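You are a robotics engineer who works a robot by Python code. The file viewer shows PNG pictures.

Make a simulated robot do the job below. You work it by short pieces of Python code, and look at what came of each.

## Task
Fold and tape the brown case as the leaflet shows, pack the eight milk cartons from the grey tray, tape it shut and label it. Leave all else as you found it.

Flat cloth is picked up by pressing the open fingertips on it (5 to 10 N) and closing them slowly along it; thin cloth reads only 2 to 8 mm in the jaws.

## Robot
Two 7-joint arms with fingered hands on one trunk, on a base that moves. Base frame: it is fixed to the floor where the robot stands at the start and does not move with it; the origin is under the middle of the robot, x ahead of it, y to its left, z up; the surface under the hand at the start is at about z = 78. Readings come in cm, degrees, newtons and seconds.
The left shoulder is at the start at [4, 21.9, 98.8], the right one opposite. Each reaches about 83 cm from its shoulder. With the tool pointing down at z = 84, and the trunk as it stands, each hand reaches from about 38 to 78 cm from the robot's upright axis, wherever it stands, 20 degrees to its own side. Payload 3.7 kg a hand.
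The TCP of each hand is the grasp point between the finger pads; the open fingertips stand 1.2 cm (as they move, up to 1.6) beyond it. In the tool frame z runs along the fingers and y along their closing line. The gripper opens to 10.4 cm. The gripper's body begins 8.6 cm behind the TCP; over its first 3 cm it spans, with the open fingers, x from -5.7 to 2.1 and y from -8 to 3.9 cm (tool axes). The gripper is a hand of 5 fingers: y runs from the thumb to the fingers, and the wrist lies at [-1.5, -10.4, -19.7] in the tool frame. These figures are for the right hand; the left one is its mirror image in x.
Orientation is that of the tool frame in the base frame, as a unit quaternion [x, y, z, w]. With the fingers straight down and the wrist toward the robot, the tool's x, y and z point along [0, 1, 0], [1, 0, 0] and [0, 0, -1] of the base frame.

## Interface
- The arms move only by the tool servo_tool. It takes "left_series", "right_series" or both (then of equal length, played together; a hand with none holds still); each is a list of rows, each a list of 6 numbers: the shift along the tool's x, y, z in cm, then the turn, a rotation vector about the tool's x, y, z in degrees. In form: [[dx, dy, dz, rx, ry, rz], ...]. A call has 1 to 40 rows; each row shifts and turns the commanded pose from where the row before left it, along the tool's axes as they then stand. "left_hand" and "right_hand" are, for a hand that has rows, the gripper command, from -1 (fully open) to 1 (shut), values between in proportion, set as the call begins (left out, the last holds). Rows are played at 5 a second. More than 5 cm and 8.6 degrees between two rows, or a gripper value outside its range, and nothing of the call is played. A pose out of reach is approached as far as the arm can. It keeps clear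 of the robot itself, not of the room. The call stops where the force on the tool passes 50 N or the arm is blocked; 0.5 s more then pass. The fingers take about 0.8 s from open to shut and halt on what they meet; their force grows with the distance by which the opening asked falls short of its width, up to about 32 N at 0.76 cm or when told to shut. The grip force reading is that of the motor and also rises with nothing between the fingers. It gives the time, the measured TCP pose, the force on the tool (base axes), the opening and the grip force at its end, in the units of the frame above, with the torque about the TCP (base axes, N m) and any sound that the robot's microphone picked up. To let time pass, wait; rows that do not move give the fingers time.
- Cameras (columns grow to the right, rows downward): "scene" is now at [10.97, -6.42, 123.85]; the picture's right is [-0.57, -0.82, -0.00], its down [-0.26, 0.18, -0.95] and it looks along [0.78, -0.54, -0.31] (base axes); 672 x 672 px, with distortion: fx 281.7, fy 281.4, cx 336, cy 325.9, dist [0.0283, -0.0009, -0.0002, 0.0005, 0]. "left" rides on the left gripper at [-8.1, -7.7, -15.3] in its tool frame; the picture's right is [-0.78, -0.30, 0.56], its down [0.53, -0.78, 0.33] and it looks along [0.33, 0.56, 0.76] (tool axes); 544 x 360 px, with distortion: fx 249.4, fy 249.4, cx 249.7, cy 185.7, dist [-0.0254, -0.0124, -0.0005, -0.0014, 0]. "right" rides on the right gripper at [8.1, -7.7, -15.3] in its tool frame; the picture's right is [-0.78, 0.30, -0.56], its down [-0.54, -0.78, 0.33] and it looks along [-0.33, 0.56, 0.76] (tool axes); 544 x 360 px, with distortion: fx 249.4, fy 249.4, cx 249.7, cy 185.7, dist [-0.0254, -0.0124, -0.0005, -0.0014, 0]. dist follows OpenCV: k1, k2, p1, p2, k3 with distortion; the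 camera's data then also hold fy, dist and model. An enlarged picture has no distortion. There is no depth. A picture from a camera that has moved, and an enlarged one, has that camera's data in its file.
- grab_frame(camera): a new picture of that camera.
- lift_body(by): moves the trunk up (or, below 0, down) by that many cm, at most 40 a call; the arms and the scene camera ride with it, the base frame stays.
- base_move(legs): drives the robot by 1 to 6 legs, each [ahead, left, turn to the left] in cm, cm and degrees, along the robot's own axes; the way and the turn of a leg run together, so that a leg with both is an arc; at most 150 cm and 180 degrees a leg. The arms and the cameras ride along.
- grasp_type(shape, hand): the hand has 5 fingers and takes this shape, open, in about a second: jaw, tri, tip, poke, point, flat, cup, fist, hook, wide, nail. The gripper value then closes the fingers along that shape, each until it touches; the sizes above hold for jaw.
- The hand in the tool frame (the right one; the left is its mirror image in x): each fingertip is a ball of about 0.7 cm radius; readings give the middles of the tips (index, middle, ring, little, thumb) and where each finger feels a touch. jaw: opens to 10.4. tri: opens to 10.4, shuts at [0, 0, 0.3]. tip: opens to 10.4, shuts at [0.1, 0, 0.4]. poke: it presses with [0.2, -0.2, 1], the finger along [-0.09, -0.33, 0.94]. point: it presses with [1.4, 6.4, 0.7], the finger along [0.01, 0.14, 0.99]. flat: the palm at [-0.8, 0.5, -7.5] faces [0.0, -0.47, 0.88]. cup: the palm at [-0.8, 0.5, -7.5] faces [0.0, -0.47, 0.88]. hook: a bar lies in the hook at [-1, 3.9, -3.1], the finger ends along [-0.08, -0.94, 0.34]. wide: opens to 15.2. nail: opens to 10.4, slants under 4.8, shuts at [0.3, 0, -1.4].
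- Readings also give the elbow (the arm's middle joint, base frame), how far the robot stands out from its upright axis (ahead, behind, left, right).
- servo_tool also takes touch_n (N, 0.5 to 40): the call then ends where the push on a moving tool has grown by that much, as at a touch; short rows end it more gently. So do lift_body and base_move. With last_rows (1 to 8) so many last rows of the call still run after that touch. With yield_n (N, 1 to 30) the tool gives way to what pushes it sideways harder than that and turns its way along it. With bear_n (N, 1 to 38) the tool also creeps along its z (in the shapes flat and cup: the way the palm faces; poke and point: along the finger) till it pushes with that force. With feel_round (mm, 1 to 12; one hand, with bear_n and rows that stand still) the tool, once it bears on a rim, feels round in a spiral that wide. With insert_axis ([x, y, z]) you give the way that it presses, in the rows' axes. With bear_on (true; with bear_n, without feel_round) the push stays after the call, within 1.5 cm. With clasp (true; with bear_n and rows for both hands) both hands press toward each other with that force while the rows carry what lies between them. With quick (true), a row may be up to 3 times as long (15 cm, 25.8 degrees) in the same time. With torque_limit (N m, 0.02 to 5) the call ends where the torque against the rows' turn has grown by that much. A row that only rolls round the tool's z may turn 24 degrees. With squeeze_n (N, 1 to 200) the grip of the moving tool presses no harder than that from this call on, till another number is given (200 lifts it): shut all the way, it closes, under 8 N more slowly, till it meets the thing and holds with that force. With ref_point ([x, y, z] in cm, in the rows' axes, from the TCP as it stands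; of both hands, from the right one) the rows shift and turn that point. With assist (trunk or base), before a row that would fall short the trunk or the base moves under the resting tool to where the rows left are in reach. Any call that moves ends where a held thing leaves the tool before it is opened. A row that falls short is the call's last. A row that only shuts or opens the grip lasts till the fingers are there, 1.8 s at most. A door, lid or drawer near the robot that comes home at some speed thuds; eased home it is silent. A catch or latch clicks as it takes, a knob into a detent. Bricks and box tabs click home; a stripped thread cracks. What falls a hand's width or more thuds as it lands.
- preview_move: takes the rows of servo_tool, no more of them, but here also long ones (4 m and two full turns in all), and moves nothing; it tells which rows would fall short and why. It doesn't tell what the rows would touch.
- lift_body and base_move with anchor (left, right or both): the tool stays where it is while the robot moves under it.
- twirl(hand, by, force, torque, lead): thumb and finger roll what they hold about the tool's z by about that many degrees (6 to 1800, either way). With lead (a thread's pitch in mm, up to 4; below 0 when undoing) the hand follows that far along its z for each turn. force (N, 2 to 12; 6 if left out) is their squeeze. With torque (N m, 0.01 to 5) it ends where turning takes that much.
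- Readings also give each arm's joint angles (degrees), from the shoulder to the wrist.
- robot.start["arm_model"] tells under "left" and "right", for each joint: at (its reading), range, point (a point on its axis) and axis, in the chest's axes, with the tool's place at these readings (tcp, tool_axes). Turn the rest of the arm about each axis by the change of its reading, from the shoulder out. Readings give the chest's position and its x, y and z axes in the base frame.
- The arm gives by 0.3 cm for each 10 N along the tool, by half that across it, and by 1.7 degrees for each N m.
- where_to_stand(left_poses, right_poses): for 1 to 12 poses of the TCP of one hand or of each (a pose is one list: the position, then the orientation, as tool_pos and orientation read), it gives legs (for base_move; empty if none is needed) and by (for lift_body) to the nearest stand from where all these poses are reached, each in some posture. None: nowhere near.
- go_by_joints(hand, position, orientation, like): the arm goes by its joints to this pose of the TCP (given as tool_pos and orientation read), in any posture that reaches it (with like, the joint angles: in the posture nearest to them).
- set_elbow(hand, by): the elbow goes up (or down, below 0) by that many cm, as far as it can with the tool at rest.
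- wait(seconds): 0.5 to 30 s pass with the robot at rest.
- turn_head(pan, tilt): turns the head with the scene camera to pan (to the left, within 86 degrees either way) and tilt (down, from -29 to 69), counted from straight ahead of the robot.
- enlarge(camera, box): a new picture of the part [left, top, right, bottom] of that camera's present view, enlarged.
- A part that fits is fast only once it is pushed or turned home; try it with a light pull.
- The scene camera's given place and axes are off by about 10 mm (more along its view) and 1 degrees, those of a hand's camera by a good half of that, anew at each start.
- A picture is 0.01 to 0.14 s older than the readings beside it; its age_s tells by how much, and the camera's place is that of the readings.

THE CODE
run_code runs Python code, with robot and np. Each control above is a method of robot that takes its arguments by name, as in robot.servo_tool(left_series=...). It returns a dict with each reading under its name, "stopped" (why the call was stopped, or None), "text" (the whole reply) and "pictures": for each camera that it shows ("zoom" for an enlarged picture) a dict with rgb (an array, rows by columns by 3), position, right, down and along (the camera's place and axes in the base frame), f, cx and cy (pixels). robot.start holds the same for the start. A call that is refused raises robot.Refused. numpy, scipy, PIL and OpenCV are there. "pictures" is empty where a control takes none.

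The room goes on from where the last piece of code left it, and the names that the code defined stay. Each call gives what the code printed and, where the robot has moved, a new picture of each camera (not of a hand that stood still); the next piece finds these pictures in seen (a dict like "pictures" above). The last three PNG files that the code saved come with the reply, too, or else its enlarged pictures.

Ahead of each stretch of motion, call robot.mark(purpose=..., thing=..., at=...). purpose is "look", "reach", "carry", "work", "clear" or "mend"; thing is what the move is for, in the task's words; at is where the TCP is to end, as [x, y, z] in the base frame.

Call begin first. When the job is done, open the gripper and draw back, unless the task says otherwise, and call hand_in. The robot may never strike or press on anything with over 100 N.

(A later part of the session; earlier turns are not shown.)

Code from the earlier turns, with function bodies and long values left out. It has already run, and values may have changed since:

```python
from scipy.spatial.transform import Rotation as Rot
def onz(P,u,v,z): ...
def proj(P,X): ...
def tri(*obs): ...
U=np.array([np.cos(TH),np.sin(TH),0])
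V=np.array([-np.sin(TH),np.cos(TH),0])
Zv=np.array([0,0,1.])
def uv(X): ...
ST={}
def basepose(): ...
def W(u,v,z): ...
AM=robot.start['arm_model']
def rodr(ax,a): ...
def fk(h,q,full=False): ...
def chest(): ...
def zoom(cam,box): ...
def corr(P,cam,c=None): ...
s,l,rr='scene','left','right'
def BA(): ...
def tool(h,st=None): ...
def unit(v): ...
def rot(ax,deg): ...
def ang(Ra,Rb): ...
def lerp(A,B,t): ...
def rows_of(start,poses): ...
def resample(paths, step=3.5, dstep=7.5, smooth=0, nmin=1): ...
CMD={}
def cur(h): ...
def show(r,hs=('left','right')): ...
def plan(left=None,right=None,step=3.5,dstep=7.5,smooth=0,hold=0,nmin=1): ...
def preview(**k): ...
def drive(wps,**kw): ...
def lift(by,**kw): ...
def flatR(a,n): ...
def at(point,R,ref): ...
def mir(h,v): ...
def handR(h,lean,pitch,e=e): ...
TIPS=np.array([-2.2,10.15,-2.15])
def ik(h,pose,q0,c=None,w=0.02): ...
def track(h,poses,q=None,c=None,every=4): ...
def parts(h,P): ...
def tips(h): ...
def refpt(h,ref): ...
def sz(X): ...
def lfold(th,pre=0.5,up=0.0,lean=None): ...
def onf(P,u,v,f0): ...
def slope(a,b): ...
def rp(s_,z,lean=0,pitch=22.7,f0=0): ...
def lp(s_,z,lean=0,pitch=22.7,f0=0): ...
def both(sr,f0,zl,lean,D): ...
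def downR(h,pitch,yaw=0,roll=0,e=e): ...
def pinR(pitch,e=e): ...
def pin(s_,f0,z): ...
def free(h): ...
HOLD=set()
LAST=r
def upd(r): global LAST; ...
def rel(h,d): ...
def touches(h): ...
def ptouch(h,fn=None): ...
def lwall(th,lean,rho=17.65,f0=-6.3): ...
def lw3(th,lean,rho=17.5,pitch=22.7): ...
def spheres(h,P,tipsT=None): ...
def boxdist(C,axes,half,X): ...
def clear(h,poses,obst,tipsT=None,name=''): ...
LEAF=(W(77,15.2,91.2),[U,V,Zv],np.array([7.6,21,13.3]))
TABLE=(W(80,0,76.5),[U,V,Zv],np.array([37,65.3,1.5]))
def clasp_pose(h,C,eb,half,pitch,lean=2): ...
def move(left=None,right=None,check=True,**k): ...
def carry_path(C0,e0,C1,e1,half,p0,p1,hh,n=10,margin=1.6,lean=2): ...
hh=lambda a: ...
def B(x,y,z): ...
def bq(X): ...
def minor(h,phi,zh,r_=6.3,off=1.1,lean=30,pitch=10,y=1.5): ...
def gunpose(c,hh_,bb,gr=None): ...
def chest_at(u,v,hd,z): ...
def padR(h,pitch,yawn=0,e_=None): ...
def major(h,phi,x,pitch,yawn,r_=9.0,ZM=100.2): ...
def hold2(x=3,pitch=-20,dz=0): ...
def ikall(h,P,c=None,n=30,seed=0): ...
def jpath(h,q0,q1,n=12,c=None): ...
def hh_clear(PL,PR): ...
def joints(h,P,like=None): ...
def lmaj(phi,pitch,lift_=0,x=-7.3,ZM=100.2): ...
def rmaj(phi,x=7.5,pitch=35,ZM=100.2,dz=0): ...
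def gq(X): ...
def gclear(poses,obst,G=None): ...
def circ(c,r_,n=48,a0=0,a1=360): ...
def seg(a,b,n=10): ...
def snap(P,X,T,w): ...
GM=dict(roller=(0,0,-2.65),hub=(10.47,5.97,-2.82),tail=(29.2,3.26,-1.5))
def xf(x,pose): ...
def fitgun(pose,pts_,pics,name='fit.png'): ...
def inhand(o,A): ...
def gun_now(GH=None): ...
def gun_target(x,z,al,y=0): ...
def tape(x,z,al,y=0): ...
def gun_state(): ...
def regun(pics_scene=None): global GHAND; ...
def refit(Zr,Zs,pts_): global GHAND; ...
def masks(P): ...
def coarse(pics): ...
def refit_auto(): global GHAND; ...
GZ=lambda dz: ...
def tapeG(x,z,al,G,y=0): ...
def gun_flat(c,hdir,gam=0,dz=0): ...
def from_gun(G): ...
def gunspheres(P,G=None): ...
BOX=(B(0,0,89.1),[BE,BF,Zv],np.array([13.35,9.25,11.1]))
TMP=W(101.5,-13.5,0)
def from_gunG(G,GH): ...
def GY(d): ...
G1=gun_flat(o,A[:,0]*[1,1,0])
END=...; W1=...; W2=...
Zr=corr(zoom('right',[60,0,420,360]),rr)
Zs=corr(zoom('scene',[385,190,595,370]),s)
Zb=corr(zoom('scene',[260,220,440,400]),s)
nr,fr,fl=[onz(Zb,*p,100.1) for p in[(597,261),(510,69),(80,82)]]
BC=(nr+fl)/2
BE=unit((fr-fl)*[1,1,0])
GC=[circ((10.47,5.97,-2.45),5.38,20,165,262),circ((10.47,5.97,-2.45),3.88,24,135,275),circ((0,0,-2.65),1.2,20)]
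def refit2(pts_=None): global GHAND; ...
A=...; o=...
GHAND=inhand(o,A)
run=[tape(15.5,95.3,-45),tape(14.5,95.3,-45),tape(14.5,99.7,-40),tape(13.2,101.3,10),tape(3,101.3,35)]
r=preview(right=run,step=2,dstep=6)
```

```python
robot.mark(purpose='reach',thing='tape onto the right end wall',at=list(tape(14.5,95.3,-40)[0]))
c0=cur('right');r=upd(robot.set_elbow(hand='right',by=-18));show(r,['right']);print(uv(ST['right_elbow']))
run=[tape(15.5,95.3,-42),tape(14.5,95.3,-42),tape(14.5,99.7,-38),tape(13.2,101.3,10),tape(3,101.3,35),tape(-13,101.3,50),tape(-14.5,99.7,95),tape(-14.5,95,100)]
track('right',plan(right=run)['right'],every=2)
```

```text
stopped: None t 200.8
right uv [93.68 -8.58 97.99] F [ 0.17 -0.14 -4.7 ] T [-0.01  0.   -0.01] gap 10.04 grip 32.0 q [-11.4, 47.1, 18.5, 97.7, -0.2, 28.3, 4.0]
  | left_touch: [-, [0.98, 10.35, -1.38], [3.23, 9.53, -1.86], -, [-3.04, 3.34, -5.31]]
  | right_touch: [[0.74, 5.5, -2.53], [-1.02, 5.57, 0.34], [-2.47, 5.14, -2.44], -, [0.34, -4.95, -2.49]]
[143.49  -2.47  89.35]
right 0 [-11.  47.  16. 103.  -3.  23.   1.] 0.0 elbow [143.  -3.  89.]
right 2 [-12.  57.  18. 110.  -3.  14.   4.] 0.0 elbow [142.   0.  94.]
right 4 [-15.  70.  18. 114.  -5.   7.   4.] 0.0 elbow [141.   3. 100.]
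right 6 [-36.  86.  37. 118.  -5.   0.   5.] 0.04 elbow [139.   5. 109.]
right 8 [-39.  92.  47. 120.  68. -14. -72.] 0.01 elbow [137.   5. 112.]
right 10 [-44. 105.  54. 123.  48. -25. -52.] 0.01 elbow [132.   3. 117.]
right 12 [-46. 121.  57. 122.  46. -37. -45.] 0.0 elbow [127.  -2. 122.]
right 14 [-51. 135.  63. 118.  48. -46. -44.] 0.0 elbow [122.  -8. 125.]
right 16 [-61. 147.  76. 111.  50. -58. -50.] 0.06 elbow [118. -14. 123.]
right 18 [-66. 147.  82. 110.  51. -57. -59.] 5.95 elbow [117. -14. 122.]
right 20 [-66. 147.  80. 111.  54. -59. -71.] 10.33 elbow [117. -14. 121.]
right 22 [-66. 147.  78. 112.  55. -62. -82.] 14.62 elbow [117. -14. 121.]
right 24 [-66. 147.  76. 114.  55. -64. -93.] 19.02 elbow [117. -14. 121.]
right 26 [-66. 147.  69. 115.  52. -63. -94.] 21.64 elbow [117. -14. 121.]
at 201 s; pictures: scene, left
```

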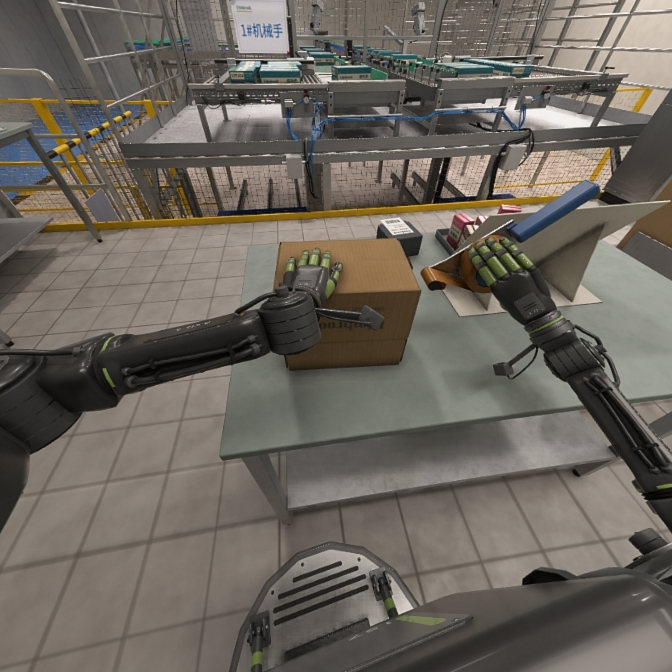

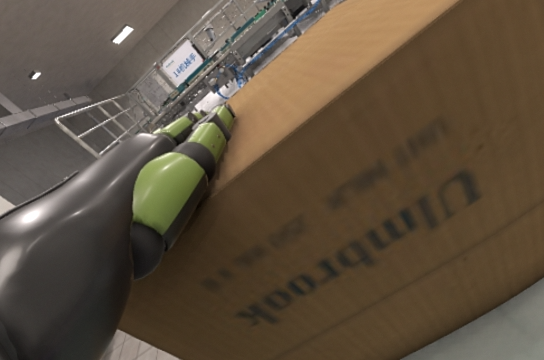

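```python
r=preview(right=run[:5],step=1.5,dstep=5)
r=preview(right=[tape(15.5,95.3,-42),tape(14.5,99.7,-38),tape(13.2,101.3,10),tape(3,101.3,35),tape(-3,107,45),tape(-13,107,50),tape(-14.5,105,95)],step=3,dstep=7)
print(r.keys())
ikall('right',tape(14.5,99.7,-38),n=16)
```

```text
27 rows; every row is in reach
right fingertips at the last pose, as now bent (base frame): [[66.6, -75.5, 108.6], [65.9, -75.8, 110.3], [65.8, -76.8, 111.8], [67.1, -78.7, 112.9], [71.0, -67.1, 116.5]]
29 rows; every row is in reach
right fingertips at the last pose, as now bent (base frame): [[56.6, -94.2, 104.2], [55.3, -95.5, 104.4], [54.8, -97.1, 104.4], [55.9, -99.5, 104.1], [55.5, -95.9, 116.3]]
dict_keys(['stopped', 'text', 'every row is in reach', 'right fingertips at the last pose, as now bent (base frame)', 'pictures'])
[  13.   17.   38.  109.   93.  -51. -116.] [135. -17.  82.] margin 35.0
[   7.   26.   32.  109.  101.  -41. -118.] [137. -13.  83.] margin 35.0
[  48.   -8.   72.  109.   63.  -97. -126.] [121. -32.  90.] margin 15.0
[  48.   -8.   72.  109.   63.  -98. -126.] [121. -32.  90.] margin 15.0
[-11.  55.  18. 109.  -3.  15.   4.] [142.  -0.  93.] margin 35.0
[-13.  58.  17. 109.   9.  15.  -6.] [142.   1.  94.] margin 35.0
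[-17.  65.  15. 109.  39.  18. -32.] [142.   2.  97.] margin 35.0
[-20.  69.  14. 109.  52.  22. -42.] [142.   3. 100.] margin 35.0
[  82.   92. -105.  109.   81.   42.  -59.] [139.   5. 110.] margin 35.0
[ 38.  92. -62. 109. -98. -44. 120.] [139.   5. 111.] margin 35.0
[ 20.  93. -45. 109. -97. -45. 120.] [139.   5. 111.] margin 35.0
[ 126.   25.  147.  109.  -49. -113.  140.] [119. -15. 126.] margin 0.0
at 201 s; pictures: scene
```

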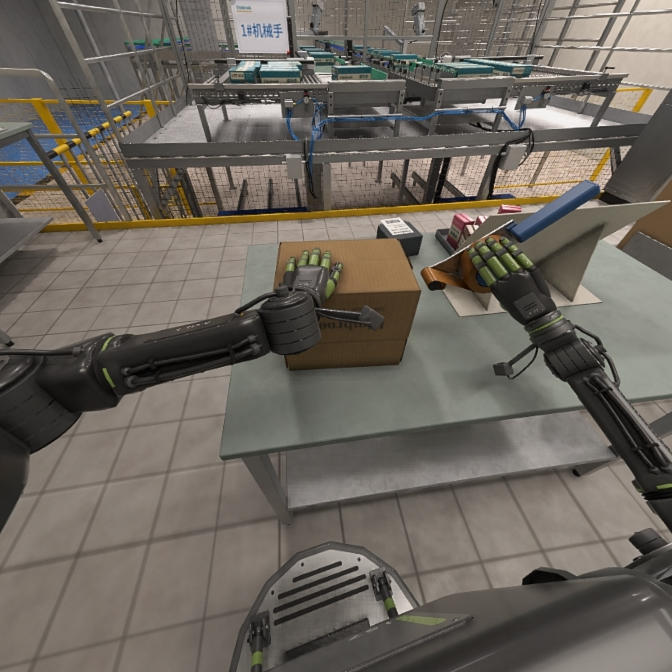

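```python
P=cur('left');TL=mir('left',TIPS);Ln=at(P[0]+P[1]@TL,rot(BE,2.0)@P[1],TL)
robot.mark(purpose='work',thing='tape: stick it on the right end wall',at=list(tape(14.5,95.3,-42)[0]))
r=move(left=[lerp(P,Ln,.7),Ln],right=[tape(15.2,95.2,-42,y=0.1),tape(13.7,95.3,-42,y=0.1)],step=0.8,hold=2);ptouch('left',bq)
refit2()
```

```text
stopped: None t 203.1
left uv [ 96.09 -44.    94.18] F [-1.15 -2.29  9.  ] T [ 0.23  0.07 -0.03] gap 0.0 grip 0.0 q [77.4, 10.6, -84.3, 102.3, 14.7, -76.4, 78.0]
right uv [ 93.54 -13.3   98.35] F [-0.57  7.   -3.4 ] T [ 0.14 -0.01  0.08] gap 10.04 grip 31.5 q [-9.9, 46.2, 14.5, 104.8, -3.8, 20.2, -0.4]
  | left_mean force: [-1.25, -2.92, 8.6]
  | left_touch: [-, [1.04, 10.19, -1.26], [3.26, 7.7, -2.86], -, [-2.3, 0.31, -6.7]]
  | right_mean force: [2.9, 6.29, -3.49]
  | right_touch: [[0.68, 5.54, -2.5], [-1.07, 5.61, 0.38], [-2.5, 5.25, -2.38], -, [0.23, -4.81, -2.58]]
  | left joints allow a turn about the tool's z of: [60.0, -120.0]
  | right joints allow a turn about the tool's z of: [90.0, -50.0]
  | heard: rip
   left 9 rows; off target [-0.18  0.07  0.95] 1.61
   right 9 rows; off target [ 0.09  0.43 -0.31] 0.28
left tips [[-3.06, 2.27, 101.03], [-5.18, 3.61, 100.93], [-7.52, 2.94, 100.9], [-9.91, 0.65, 100.95], [-1.43, -2.25, 101.23]]
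   touch [None, [-5.1, 3.61, 100.25], [-7.65, 0.93, 100.41], None, [-3.07, -7.98, 100.19]]
in hand [9.8  6.59 0.26] [0.52 0.56 2.69]
('roller', array([14.21,  0.2 , 94.9 ]), 'alpha -41.8', 'axis', array([ 0.01,  1.  , -0.01]))
at 203 s; pictures: scene, right, fit.png
```

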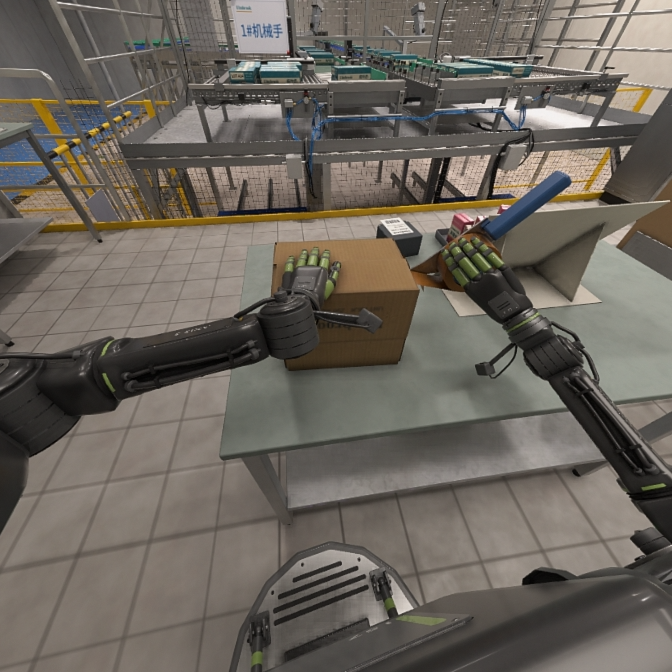

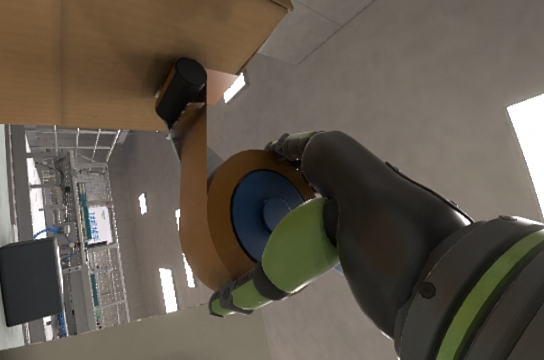

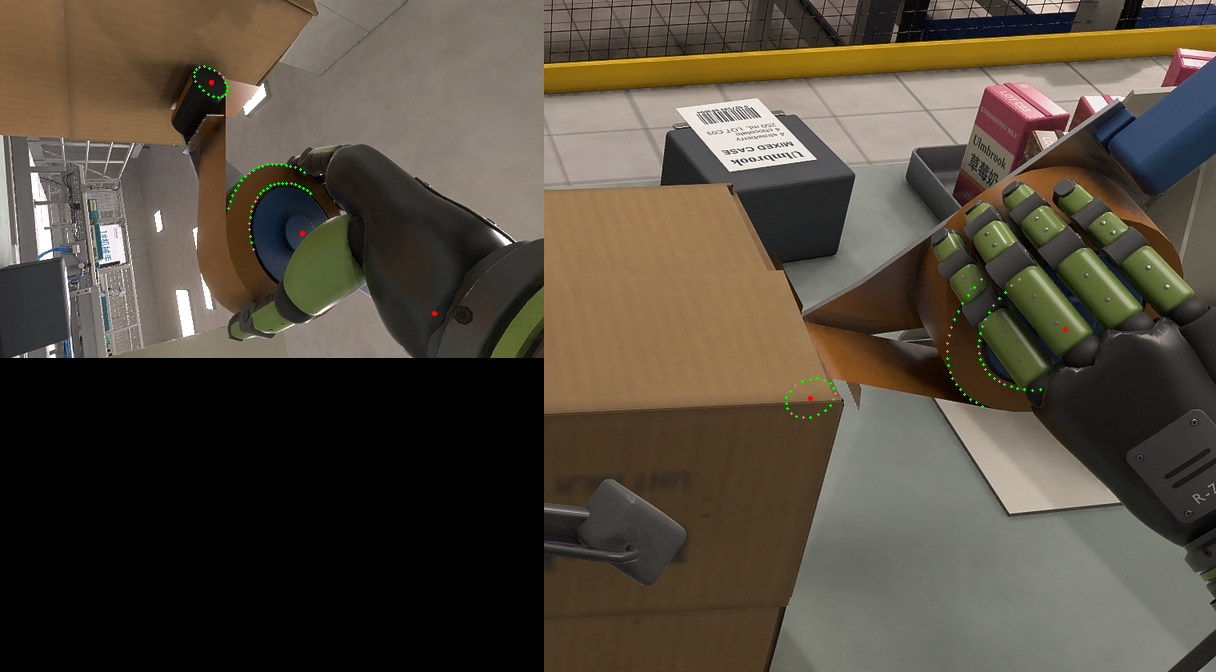

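```python
robot.mark(purpose='work',thing='tape: roll it up the end wall and over the edge',at=list(tape(11,101,22)[0]))
r=move(right=[tape(13.8,97.3,-37,y=0.1),tape(13.85,99.3,-30,y=0.05)],step=0.8,dstep=3,hold=2);show(r,['left'])
refit2();Z=zoom('right',[100,0,300,160])
```

```text
stopped: None t 205.6
right uv [ 93.54 -14.22 104.71] F [-0.71  3.96 -4.2 ] T [0.27 0.03 0.01] gap 10.02 grip 32.4 q [-12.9, 61.5, 17.7, 111.2, -4.0, 12.4, 3.7]
  | left_mean force: [-1.29, -2.79, 9.65]
  | left_touch: [-, -, -, [5.54, 7.1, -3.31], [-2.37, 0.31, -6.7]]
  | right_mean force: [1.91, 3.82, -4.32]
  | right_touch: [[0.72, 5.52, -2.53], [-1.0, 5.51, 0.44], [-2.64, 5.17, -2.41], -, [0.33, -4.94, -2.49]]
  | right joints allow a turn about the tool's z of: [90.0, -30.0]
  | heard: rip
   right 10 rows; off target [ 0.08  0.38 -0.27] 0.15
stopped: None t 205.6
left uv [ 96.1  -44.04  94.15] F [ 1.05 -4.47  9.7 ] T [ 0.18 -0.05 -0.08] gap 0.0 grip 0.0 q [77.4, 10.6, -84.3, 102.3, 14.9, -76.5, 77.9]
  | left_mean force: [-1.29, -2.79, 9.65]
  | left_touch: [-, -, -, [5.54, 7.1, -3.31], [-2.37, 0.31, -6.7]]
  | right_mean force: [1.91, 3.82, -4.32]
  | right_touch: [[0.72, 5.52, -2.53], [-1.0, 5.51, 0.44], [-2.64, 5.17, -2.41], -, [0.33, -4.94, -2.49]]
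  | right joints allow a turn about the tool's z of: [90.0, -30.0]
  | heard: rip
in hand [9.79 6.77 0.24] [0.68 0.55 2.98]
('roller', array([14.08, -0.04, 99.12]), 'alpha -30.3', 'axis', array([ 0.,  1., -0.]))
at 206 s; pictures: scene, right, fit.png
```

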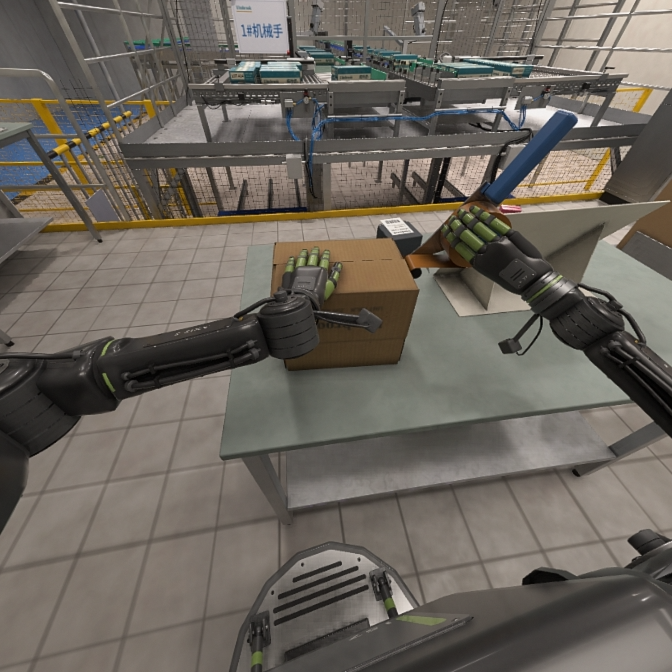

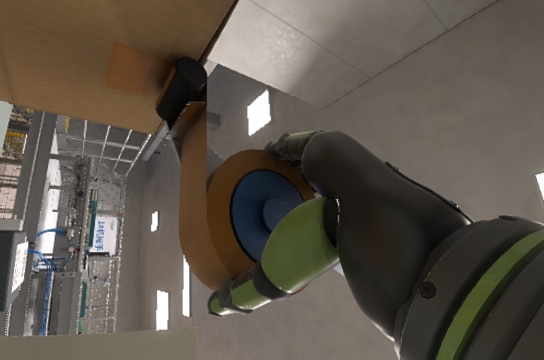

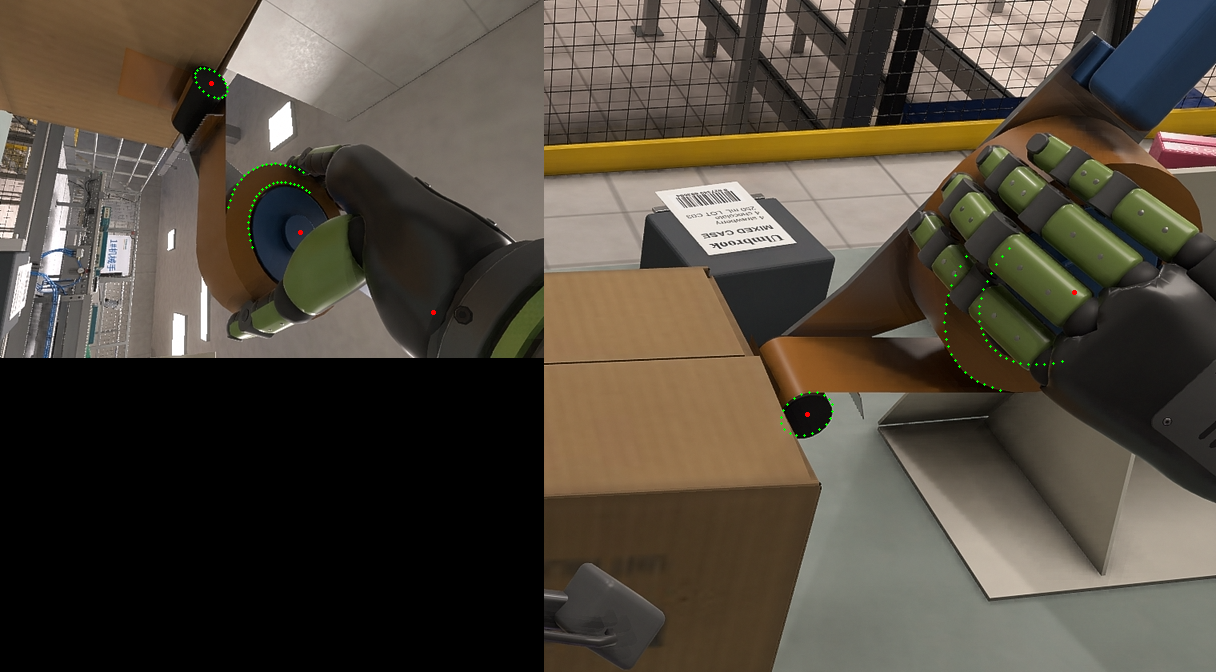

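```python
import inspect, time
from PIL import Image
for c in ['scene','left','right']:
    r=robot.grab_frame(camera=c)
    p=r['pictures'][c]
    Image.fromarray(np.asarray(p['rgb']).astype(np.uint8)).save(f'now_{c}.png')
print(gun_state() if callable(gun_state) else gun_state)
print(GM if not callable(GM) else '')
print(GHAND)
print(HOLD)
```

```text
('roller', array([14.08, -0.04, 99.12]), 'alpha -30.3', 'axis', array([ 0.,  1., -0.]))
{'roller': (0, 0, -2.65), 'hub': (10.47, 5.97, -2.82), 'tail': (29.2, 3.26, -1.5)}
(array([9.79, 6.77, 0.24]), array([[-1.  ,  0.05,  0.01],
       [-0.05, -1.  , -0.01],
       [ 0.01, -0.01,  1.  ]]))
{'left', 'right'}
at 206 s; pictures: now_scene.png, now_left.png, now_right.png
```

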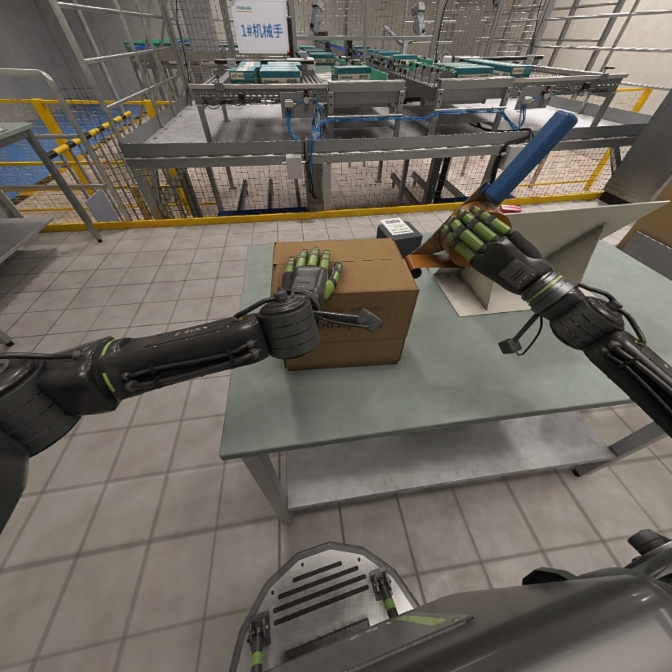

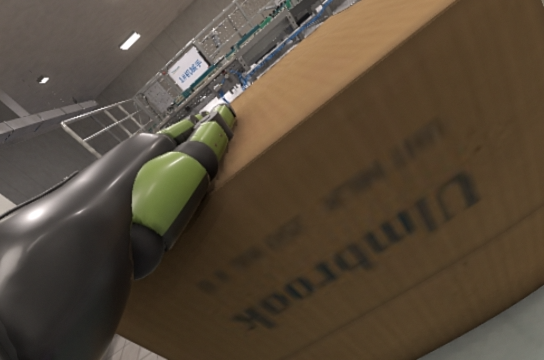

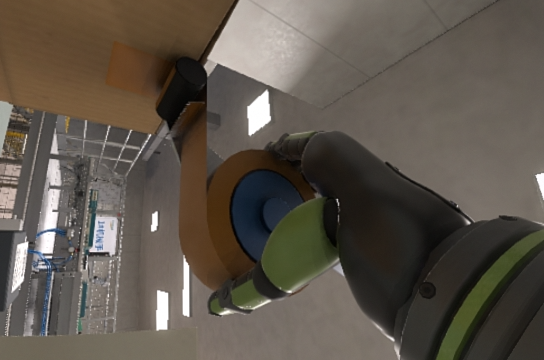

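```python
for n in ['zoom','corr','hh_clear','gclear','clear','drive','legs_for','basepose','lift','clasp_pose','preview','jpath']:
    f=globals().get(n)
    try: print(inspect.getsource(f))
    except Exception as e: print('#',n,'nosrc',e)
print([ (np.round(X.min(0),1),np.round(X.max(0),1),len(X)) for X,T in GC])
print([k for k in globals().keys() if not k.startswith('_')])
```

```text
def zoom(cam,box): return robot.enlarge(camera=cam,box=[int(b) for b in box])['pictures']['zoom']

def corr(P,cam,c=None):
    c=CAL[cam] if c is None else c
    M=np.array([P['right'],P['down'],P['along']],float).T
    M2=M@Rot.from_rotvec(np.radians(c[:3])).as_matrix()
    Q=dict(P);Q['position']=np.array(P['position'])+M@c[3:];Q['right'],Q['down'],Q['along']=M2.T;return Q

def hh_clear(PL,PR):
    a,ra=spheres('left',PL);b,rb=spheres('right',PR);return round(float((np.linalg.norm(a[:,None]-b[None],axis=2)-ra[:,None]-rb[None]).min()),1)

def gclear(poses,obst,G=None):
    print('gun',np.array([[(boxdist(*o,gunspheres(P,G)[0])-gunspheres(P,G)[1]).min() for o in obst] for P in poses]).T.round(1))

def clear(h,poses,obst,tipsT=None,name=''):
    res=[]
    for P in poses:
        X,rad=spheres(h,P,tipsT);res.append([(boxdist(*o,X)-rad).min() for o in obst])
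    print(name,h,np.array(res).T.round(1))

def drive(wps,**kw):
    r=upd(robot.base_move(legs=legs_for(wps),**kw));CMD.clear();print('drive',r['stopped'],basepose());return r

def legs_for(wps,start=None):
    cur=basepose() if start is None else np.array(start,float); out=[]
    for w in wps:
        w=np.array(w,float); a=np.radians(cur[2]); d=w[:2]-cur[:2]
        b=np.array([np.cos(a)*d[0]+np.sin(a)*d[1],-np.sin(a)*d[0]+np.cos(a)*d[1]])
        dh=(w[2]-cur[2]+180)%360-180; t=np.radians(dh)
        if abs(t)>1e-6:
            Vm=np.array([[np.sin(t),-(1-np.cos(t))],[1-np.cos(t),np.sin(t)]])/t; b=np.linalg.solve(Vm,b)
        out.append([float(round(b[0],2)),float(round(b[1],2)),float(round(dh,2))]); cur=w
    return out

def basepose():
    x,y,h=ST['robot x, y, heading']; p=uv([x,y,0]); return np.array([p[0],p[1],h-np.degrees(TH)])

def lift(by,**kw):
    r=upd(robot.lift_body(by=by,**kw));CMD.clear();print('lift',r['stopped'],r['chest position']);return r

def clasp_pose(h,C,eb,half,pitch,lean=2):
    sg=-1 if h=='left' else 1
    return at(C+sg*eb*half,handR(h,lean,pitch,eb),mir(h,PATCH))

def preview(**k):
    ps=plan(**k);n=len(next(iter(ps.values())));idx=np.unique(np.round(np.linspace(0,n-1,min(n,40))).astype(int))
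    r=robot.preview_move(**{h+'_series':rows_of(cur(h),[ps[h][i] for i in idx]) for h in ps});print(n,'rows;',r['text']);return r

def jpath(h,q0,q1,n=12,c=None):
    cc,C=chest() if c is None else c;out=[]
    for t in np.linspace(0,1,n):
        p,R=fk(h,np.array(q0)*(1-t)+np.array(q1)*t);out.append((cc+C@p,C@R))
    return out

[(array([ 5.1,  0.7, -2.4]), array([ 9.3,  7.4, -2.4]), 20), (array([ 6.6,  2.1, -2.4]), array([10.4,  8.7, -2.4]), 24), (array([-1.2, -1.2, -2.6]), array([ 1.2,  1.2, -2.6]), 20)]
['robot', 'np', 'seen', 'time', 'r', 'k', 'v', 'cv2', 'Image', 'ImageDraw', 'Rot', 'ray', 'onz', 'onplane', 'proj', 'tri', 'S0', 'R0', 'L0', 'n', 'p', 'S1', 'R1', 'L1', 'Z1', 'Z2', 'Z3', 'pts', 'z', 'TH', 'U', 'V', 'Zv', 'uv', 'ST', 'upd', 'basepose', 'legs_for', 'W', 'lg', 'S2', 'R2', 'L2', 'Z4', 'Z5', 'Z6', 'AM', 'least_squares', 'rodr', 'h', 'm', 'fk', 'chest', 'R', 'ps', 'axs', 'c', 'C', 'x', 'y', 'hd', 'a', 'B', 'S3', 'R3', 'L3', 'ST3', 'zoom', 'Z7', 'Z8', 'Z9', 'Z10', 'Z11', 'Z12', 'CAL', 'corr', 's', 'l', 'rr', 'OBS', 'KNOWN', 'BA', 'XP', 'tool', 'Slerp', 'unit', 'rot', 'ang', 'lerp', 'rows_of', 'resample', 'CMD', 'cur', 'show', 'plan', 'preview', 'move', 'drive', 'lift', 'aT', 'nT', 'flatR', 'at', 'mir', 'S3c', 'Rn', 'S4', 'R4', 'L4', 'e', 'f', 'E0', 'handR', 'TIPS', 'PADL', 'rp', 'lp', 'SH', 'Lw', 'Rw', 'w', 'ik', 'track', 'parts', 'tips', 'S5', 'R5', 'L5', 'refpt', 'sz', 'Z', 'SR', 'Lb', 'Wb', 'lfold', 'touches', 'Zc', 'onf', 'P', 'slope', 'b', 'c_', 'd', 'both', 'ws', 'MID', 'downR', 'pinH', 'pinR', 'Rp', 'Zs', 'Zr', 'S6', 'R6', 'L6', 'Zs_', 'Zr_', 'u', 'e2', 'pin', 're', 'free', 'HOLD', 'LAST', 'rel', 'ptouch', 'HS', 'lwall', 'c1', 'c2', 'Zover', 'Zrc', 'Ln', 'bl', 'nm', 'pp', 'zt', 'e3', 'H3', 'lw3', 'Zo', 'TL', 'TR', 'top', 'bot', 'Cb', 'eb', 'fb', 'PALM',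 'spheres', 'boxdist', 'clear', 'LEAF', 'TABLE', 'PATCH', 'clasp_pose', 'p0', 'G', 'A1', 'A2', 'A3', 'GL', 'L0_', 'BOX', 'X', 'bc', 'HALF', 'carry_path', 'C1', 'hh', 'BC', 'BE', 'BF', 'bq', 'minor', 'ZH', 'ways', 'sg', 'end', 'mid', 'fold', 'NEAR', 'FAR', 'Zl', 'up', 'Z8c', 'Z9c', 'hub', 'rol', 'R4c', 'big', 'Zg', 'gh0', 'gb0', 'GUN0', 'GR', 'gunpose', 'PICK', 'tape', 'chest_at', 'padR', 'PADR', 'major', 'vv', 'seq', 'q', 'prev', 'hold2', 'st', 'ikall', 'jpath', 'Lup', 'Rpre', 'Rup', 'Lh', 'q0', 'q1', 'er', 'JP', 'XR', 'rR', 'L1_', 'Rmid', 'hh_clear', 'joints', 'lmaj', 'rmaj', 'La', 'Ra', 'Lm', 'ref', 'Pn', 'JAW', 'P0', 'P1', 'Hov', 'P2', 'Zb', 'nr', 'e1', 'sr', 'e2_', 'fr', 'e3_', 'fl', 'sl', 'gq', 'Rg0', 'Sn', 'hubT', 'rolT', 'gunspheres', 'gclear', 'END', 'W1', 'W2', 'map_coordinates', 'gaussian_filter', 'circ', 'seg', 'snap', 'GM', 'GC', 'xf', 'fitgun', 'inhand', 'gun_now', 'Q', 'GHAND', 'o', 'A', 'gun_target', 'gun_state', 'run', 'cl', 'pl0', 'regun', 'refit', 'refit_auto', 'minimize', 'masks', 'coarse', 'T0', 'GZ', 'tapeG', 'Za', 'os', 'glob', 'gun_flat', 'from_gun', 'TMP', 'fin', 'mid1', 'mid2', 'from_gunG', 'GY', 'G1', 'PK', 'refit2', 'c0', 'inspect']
at 206 s; pictures: none, as the robot has not moved
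```

```python
Zs=corr(zoom('scene',[265,215,455,345]),s)
Zr=corr(zoom('right',[90,0,290,160]),rr)
ptouch('left',bq)
for nm,P in (('a',Zs),('b',Zr)):
    Image.fromarray(P['rgb']).save(nm+'.png')
```

```text
left tips [[-3.09, 2.26, 101.02], [-5.07, 3.66, 100.94], [-7.48, 2.98, 100.99], [-9.98, 0.66, 100.84], [-1.3, -2.33, 101.09]]
   touch [None, None, None, [-10.05, 0.44, 100.46], [-3.03, -7.97, 100.17]]
at 206 s; pictures: a.png, b.png
```

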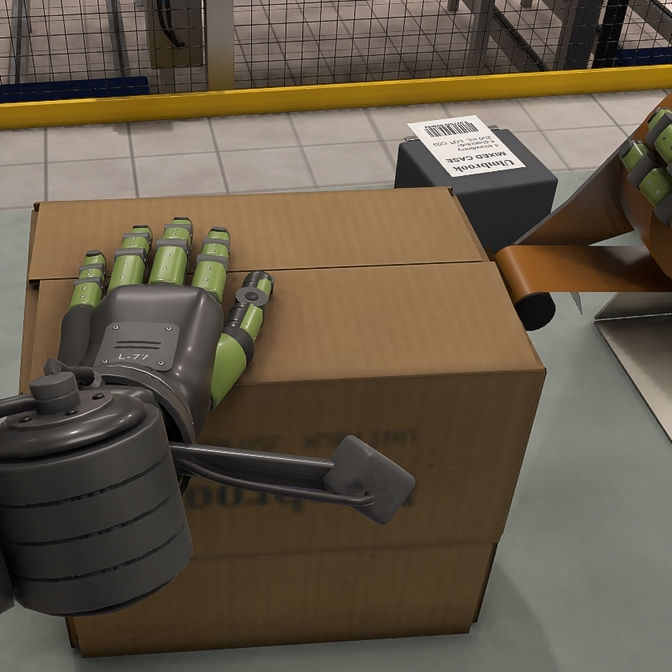

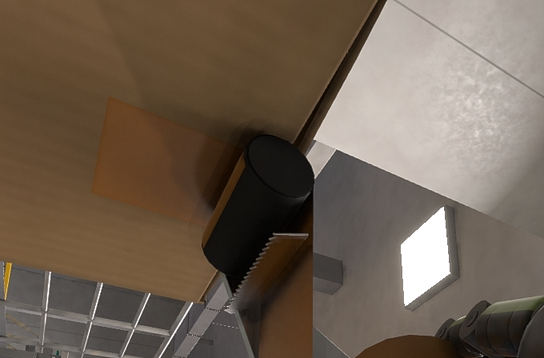

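```python
robot.mark(purpose='work',thing='tape gun: tape the bottom seam of the case',at=[float(x) for x in tape(9,100.85,25)[0]])
path=[]
for th,al in ((0,-26),(22,-18),(45,-8),(68,4),(90,14)):
    t=np.radians(th);path.append(tape(12.5+1.38*np.cos(t),99.55+1.38*np.sin(t),al))
path.append(tape(9,100.85,25))
print([hh_clear(cur('left'),P) for P in path])
gclear(path,[LEAF])
r=move(right=path,step=1.0,dstep=4,hold=2)
show(r,['left']);print(gun_state())
Zs=corr(zoom('scene',[265,195,475,345]),s)
Zr=corr(zoom('right',[60,0,360,220]),rr)
```

```text
[19.1, 18.3, 17.1, 15.3, 13.6, 9.6]
gun [[ 7.8  8.6 10.5 12.9 15.  19.9]]
stopped: stopped in row 11 (right hand): the held thing left the tool; the commanded pose is now the measured one t 209.4
right uv [ 93.21 -19.91 111.27] F [0.42 0.52 0.7 ] T [0.02 0.03 0.01] gap 1.49 grip 32.2 q [7.0, 76.1, 8.1, 119.0, -99.6, 22.3, 89.4]
  | left_touch: [-, -, -, [5.5, 6.96, -3.34], [-2.35, 0.33, -6.44]]
  | right joints allow a turn about the tool's z of: [100.0, -190.0]
  | heard: rip, snap, thud
  | stopped in row 11 (right hand): the held thing left the tool; the commanded pose is now the measured one
   right 20 rows; off target [ 0.62  8.48 -1.4 ] 22.82
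stopped: stopped in row 11 (right hand): the held thing left the tool; the commanded pose is now the measured one t 209.4
left uv [ 96.11 -44.05  94.44] F [-0.31 -0.03  2.8 ] T [-0.06  0.18  0.03] gap 0.0 grip 0.1 q [77.3, 10.4, -84.6, 102.2, 14.2, -76.5, 78.2]
  | left_touch: [-, -, -, [5.5, 6.96, -3.34], [-2.35, 0.33, -6.44]]
  | right joints allow a turn about the tool's z of: [100.0, -190.0]
  | heard: rip, snap, thud
  | stopped in row 11 (right hand): the held thing left the tool; the commanded pose is now the measured one
('roller', array([ 13.02,  -0.  , 100.92]), 'alpha 2.2', 'axis', array([-0.  ,  1.  ,  0.01]))
at 210 s; pictures: scene, right, 349_zoom.png, 350_zoom.png
```

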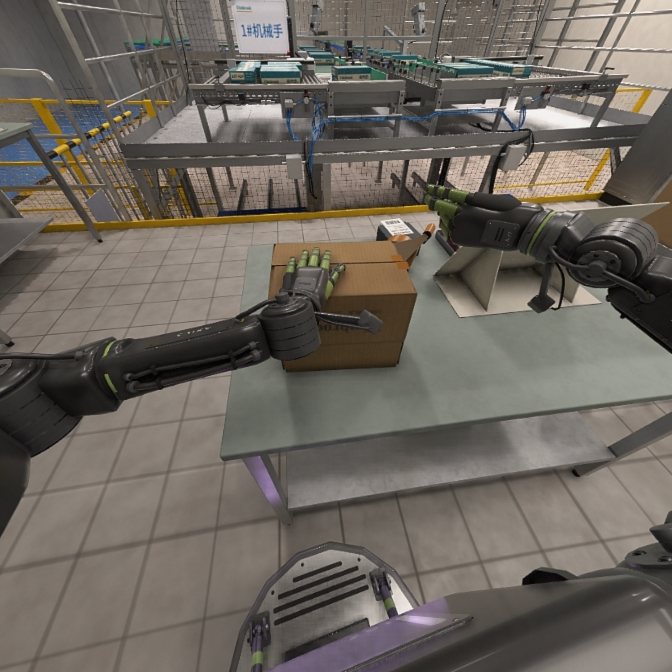

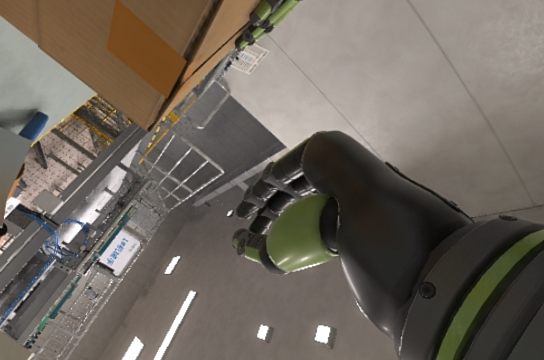

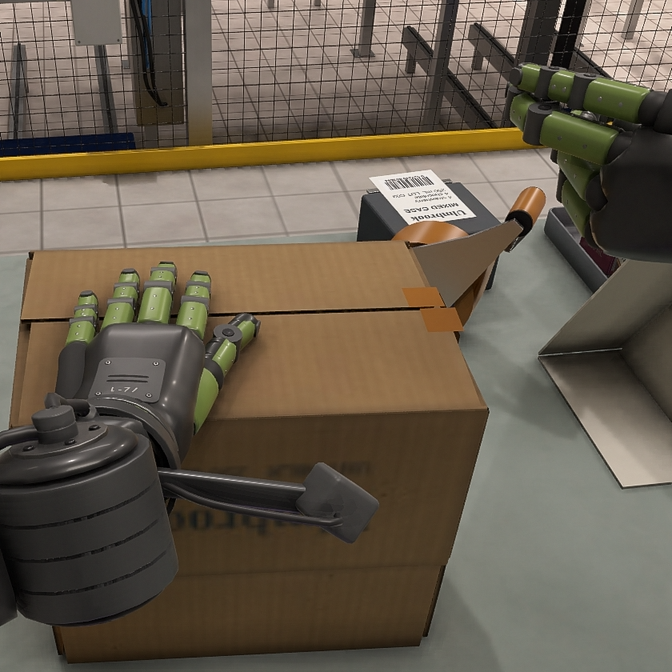

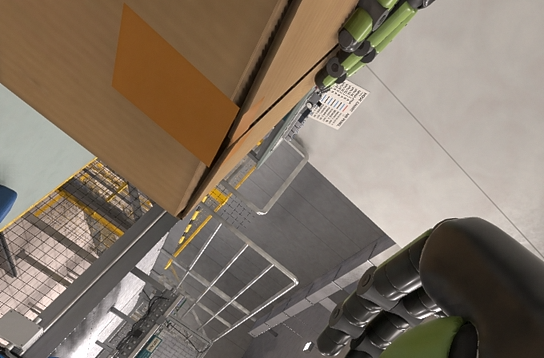

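```python
print(LAST['text'])
Za=corr(zoom('scene',[350,190,470,310]),s)
Zb=corr(zoom('right',[0,60,180,300]),rr)
Ln=corr(robot.grab_frame(camera='left')['pictures']['left'],l)
Image.fromarray(Za['rgb']).save('a.png');Image.fromarray(Zb['rgb']).save('b.png');Image.fromarray(Ln['rgb']).save('c.png')
```

```text
time: 209.4
left_tool_pos: [69.05, -80.06, 94.44]
left_orientation: [-0.449, 0.857, 0.226, -0.114]
left_wrist_force: [-0.3, 0.1, 2.8]
left_torque: [0.02, 0.19, 0.03]
left_finger_gap: 0.0
left_grip_force: 0.1
left_shape: flat
left_fingertips: [[-1.2, 9.63, -2.39], [1.04, 10.57, -1.95], [3.28, 9.82, -2.36], [5.49, 7.49, -3.53], [-3.53, 5.76, -4.79]]
left_touch: [-, -, -, [5.5, 6.96, -3.34], [-2.35, 0.33, -6.44]]
left_joint angles: [77.3, 10.4, -84.6, 102.2, 14.2, -76.5, 78.2]
left_elbow: [76.85, -120.79, 104.08]
right_tool_pos: [76.46, -56.9, 111.27]
right_orientation: [0.688, -0.135, -0.685, -0.2]
right_wrist_force: [0.6, 0.3, 0.7]
right_torque: [0.03, 0.02, 0.01]
right_finger_gap: 1.49
right_grip_force: 32.2
right_shape: wide
right_fingertips: [[0.49, 0.74, 0.13], [-1.07, 0.0, 0.05], [-2.7, 4.95, 0.15], [-4.31, 5.82, -2.01], [0.1, 0.05, -0.37]]
right_joint angles: [7.0, 76.1, 8.1, 119.0, -99.6, 22.3, 89.4]
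right_elbow: [126.54, -53.72, 103.9]
right joints allow a turn about the tool's z of: [100.0, -190.0]
trunk travel left (down, up): [-34.5, 12.7]
robot x, y, heading: [117.32, -106.09, 162.8]
stands out: [63.3, 37.6, 30.7, 60.2]
chest position: [117.46, -105.84, 110.76]
chest axes: [[-0.9571, 0.2899, -0.0011], [-0.2899, -0.9571, 0.0021], [-0.0005, 0.0024, 1.0]]
head pan, tilt: [-15.0, 45.0]
heard: rip, snap, thud
stopped in row 11 (right hand): the held thing left the tool; the commanded pose is now the measured one
at 210 s; pictures: a.png, b.png, c.png
```

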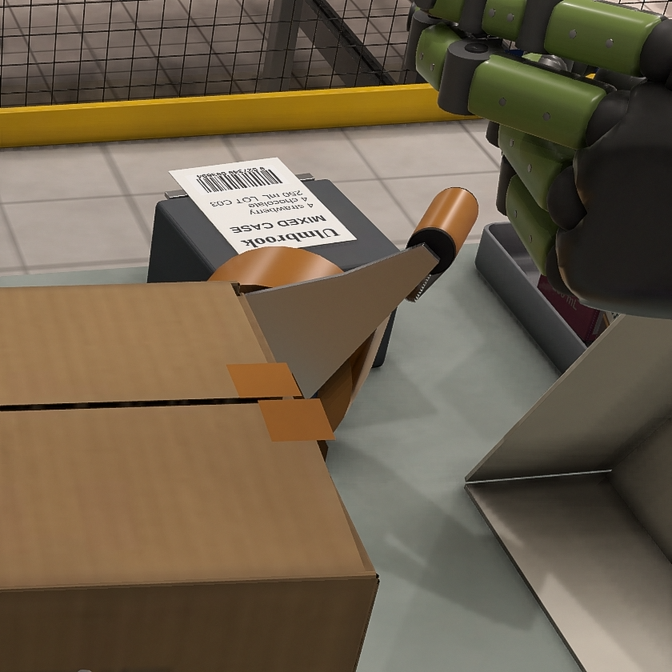

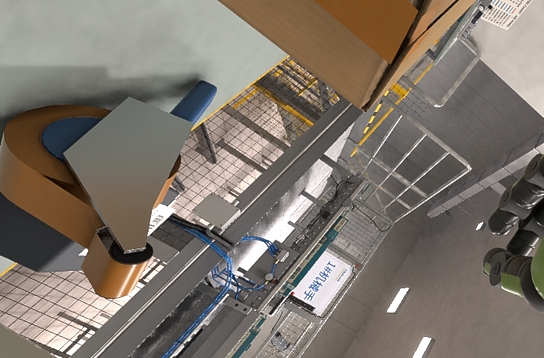

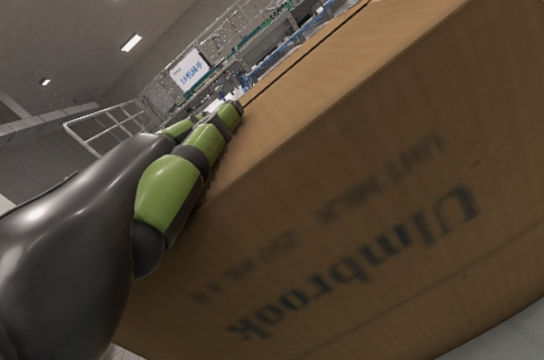

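```python
q0=[-12.9,61.5,17.7,111.2,-4.0,12.4,3.7];q1=[7.0,76.1,8.1,119.0,-99.6,22.3,89.4]
for P in jpath('right',q0,q1,7):
    o=P[0]+P[1]@GHAND[0];print(bq(o).round(2))
print(AM['right']['rg'])
Zc2=corr(zoom('right',[0,100,90,240]),rr)
# correspondences
Xr,e_=tri((Za,428,250),(Zb,133,262));print('roller plate-side',uv(Xr),bq(Xr),e_)
Xr2,e_=tri((Za,460,205),(Zb,110,282));print('roller far',uv(Xr2),bq(Xr2),e_)
print('tail',uv(onz(Zb,207,88,79.5)),bq(onz(Zb,207,88,79.5)))
print(TMP)
```

```text
[13.83 -0.07 99.6 ]
[ 11.76  -1.07 100.2 ]
[ 10.45  -1.84 100.22]
[ 9.99 -2.17 99.97]
[10.35 -1.96 99.8 ]
[ 11.42  -1.22 100.07]
[ 13.03  -0.04 101.08]
[[ -66.  170.]
 [ -23.  147.]
 [-147.  147.]
 [   2.  144.]
 [-164.  164.]
 [-115.  115.]
 [-172.  172.]]
roller plate-side [ 67.8  -10.91  92.56] [26.26 25.6  92.56] [0.47 0.47]
roller far [64.47 -8.43 92.41] [28.52 29.08 92.41] [0.34 0.34]
tail [ 53.41 -31.71  79.5 ] [ 4.59 38.63 79.5 ]
[ 86.67 -54.53   0.  ]
at 210 s; pictures: 355_zoom.png
```

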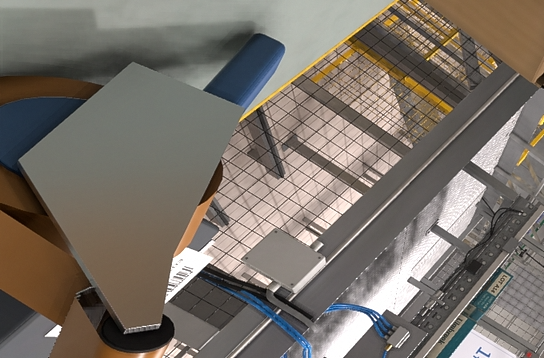

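```python
b=Image.open('now_scene.png');Sn=corr(robot.grab_frame(camera='scene')['pictures']['scene'],s);a=Image.fromarray(Sn['rgb'])
box=(250,195,520,385)
out=Image.new('RGB',(1080,1520))
out.paste(b.crop(box).resize((1080,760),Image.LANCZOS),(0,0));out.paste(a.crop(box).resize((1080,760),Image.LANCZOS),(0,760));out.save('cmp.png')
print(Sn['position'])
for nm,(u,v) in dict(tl=(165,200),tr=(330,182),br=(392,268),foot=(385,365)).items():
    print(nm,uv(onz(Za,u,v,78 if nm=='foot' else 85.5)))
```

```text
[ 106.88 -100.21  131.79]
tl [ 47.84 -19.23  85.5 ]
tr [46.73 -8.27 85.5 ]
br [57.74 -8.02 85.5 ]
foot [56.29 -6.29 78.  ]
at 210 s; pictures: cmp.png
```

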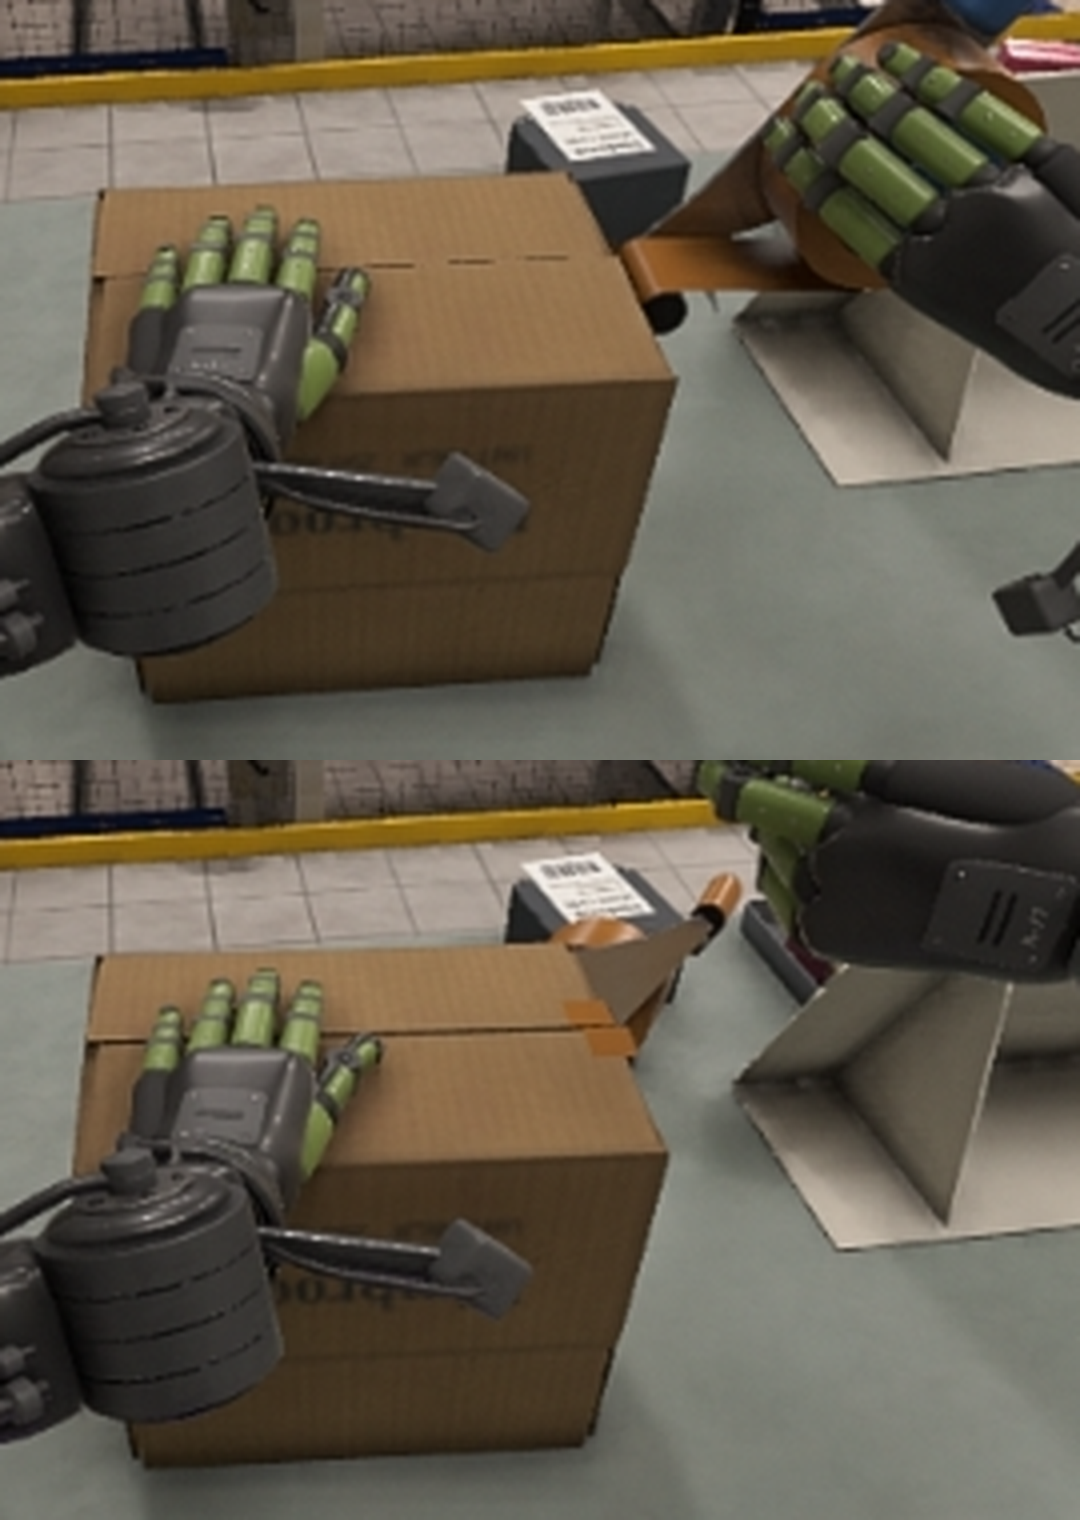

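```python
CMD.clear();HOLD.clear()
print(tool('left'),bq(tool('left')[0]))
# right hand: back to a carrying pose in front of the chest
Rback=at(B(22,-24,108),downR('right',35,e=BE),[0,0,0])
st=[cur('right'),Rback]
track('right',plan(right=[Rback])['right'],every=3)
preview(right=[Rback])
clear('right',plan(right=[Rback])['right'],[LEAF,BOX])
```

```text
(array([ 69.05, -80.06,  94.44]), array([[-0.57, -0.72, -0.4 ],
       [-0.82,  0.49,  0.28],
       [-0.01,  0.49, -0.87]])) [-5.02 -4.76 94.44]
right 0 [   7.   70.   13.  124. -113.   32.  106.] 0.01 elbow [137.   3. 101.]
right 3 [  13.   64.   15.  135. -130.   57.  138.] 0.01 elbow [135.   1.  98.]
right 6 [  29.   59.   10.  141. -133.   85.  159.] 0.01 elbow [131.  -1.  98.]
right 9 [  45.   47.    6.  142. -133.  115.  172.] 0.18 elbow [125.  -5.  97.]
right 12 [  32.   44.   24.  140. -130.  115.  172.] 7.69 elbow [128.  -6.  93.]
right 15 [  18.   37.   41.  141. -129.  115.  172.] 14.85 elbow [132.  -8.  88.]
right 17 [  10.   27.   50.  144. -131.  115.  172.] 19.27 elbow [136. -11.  84.]
18 rows; right hand would fall short: row 11, 12, 13, 14, 15, 16, 17, 18 (row 11: joint 4, 6, 7 at its end (1 is at the shoulder); short by 1.4 cm and 7.0 degrees; another posture of the arm reaches the last pose; with assist the robot looks for a place from which the rows are in reach)
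right fingertips at the last pose, as now bent (base frame): [[97.7, -65.4, 107.6], [99.2, -64.2, 107.7], [95.8, -60.5, 107.5], [95.8, -58.8, 109.3], [99.9, -65.9, 107.9]]
 right [[17.9 18.5 19.  19.7 20.4 21.1 21.9 22.2 22.4 22.6 22.9 23.3 23.8 24.3 24.8 25.5 26.4 27.5]
 [ 9.1  9.6 10.2 10.4 10.5 10.5 10.4 10.5 10.7 11.  11.4 12.  12.7 13.1 13.5 14.1 14.9 15.8]]
at 210 s; pictures: scene
```

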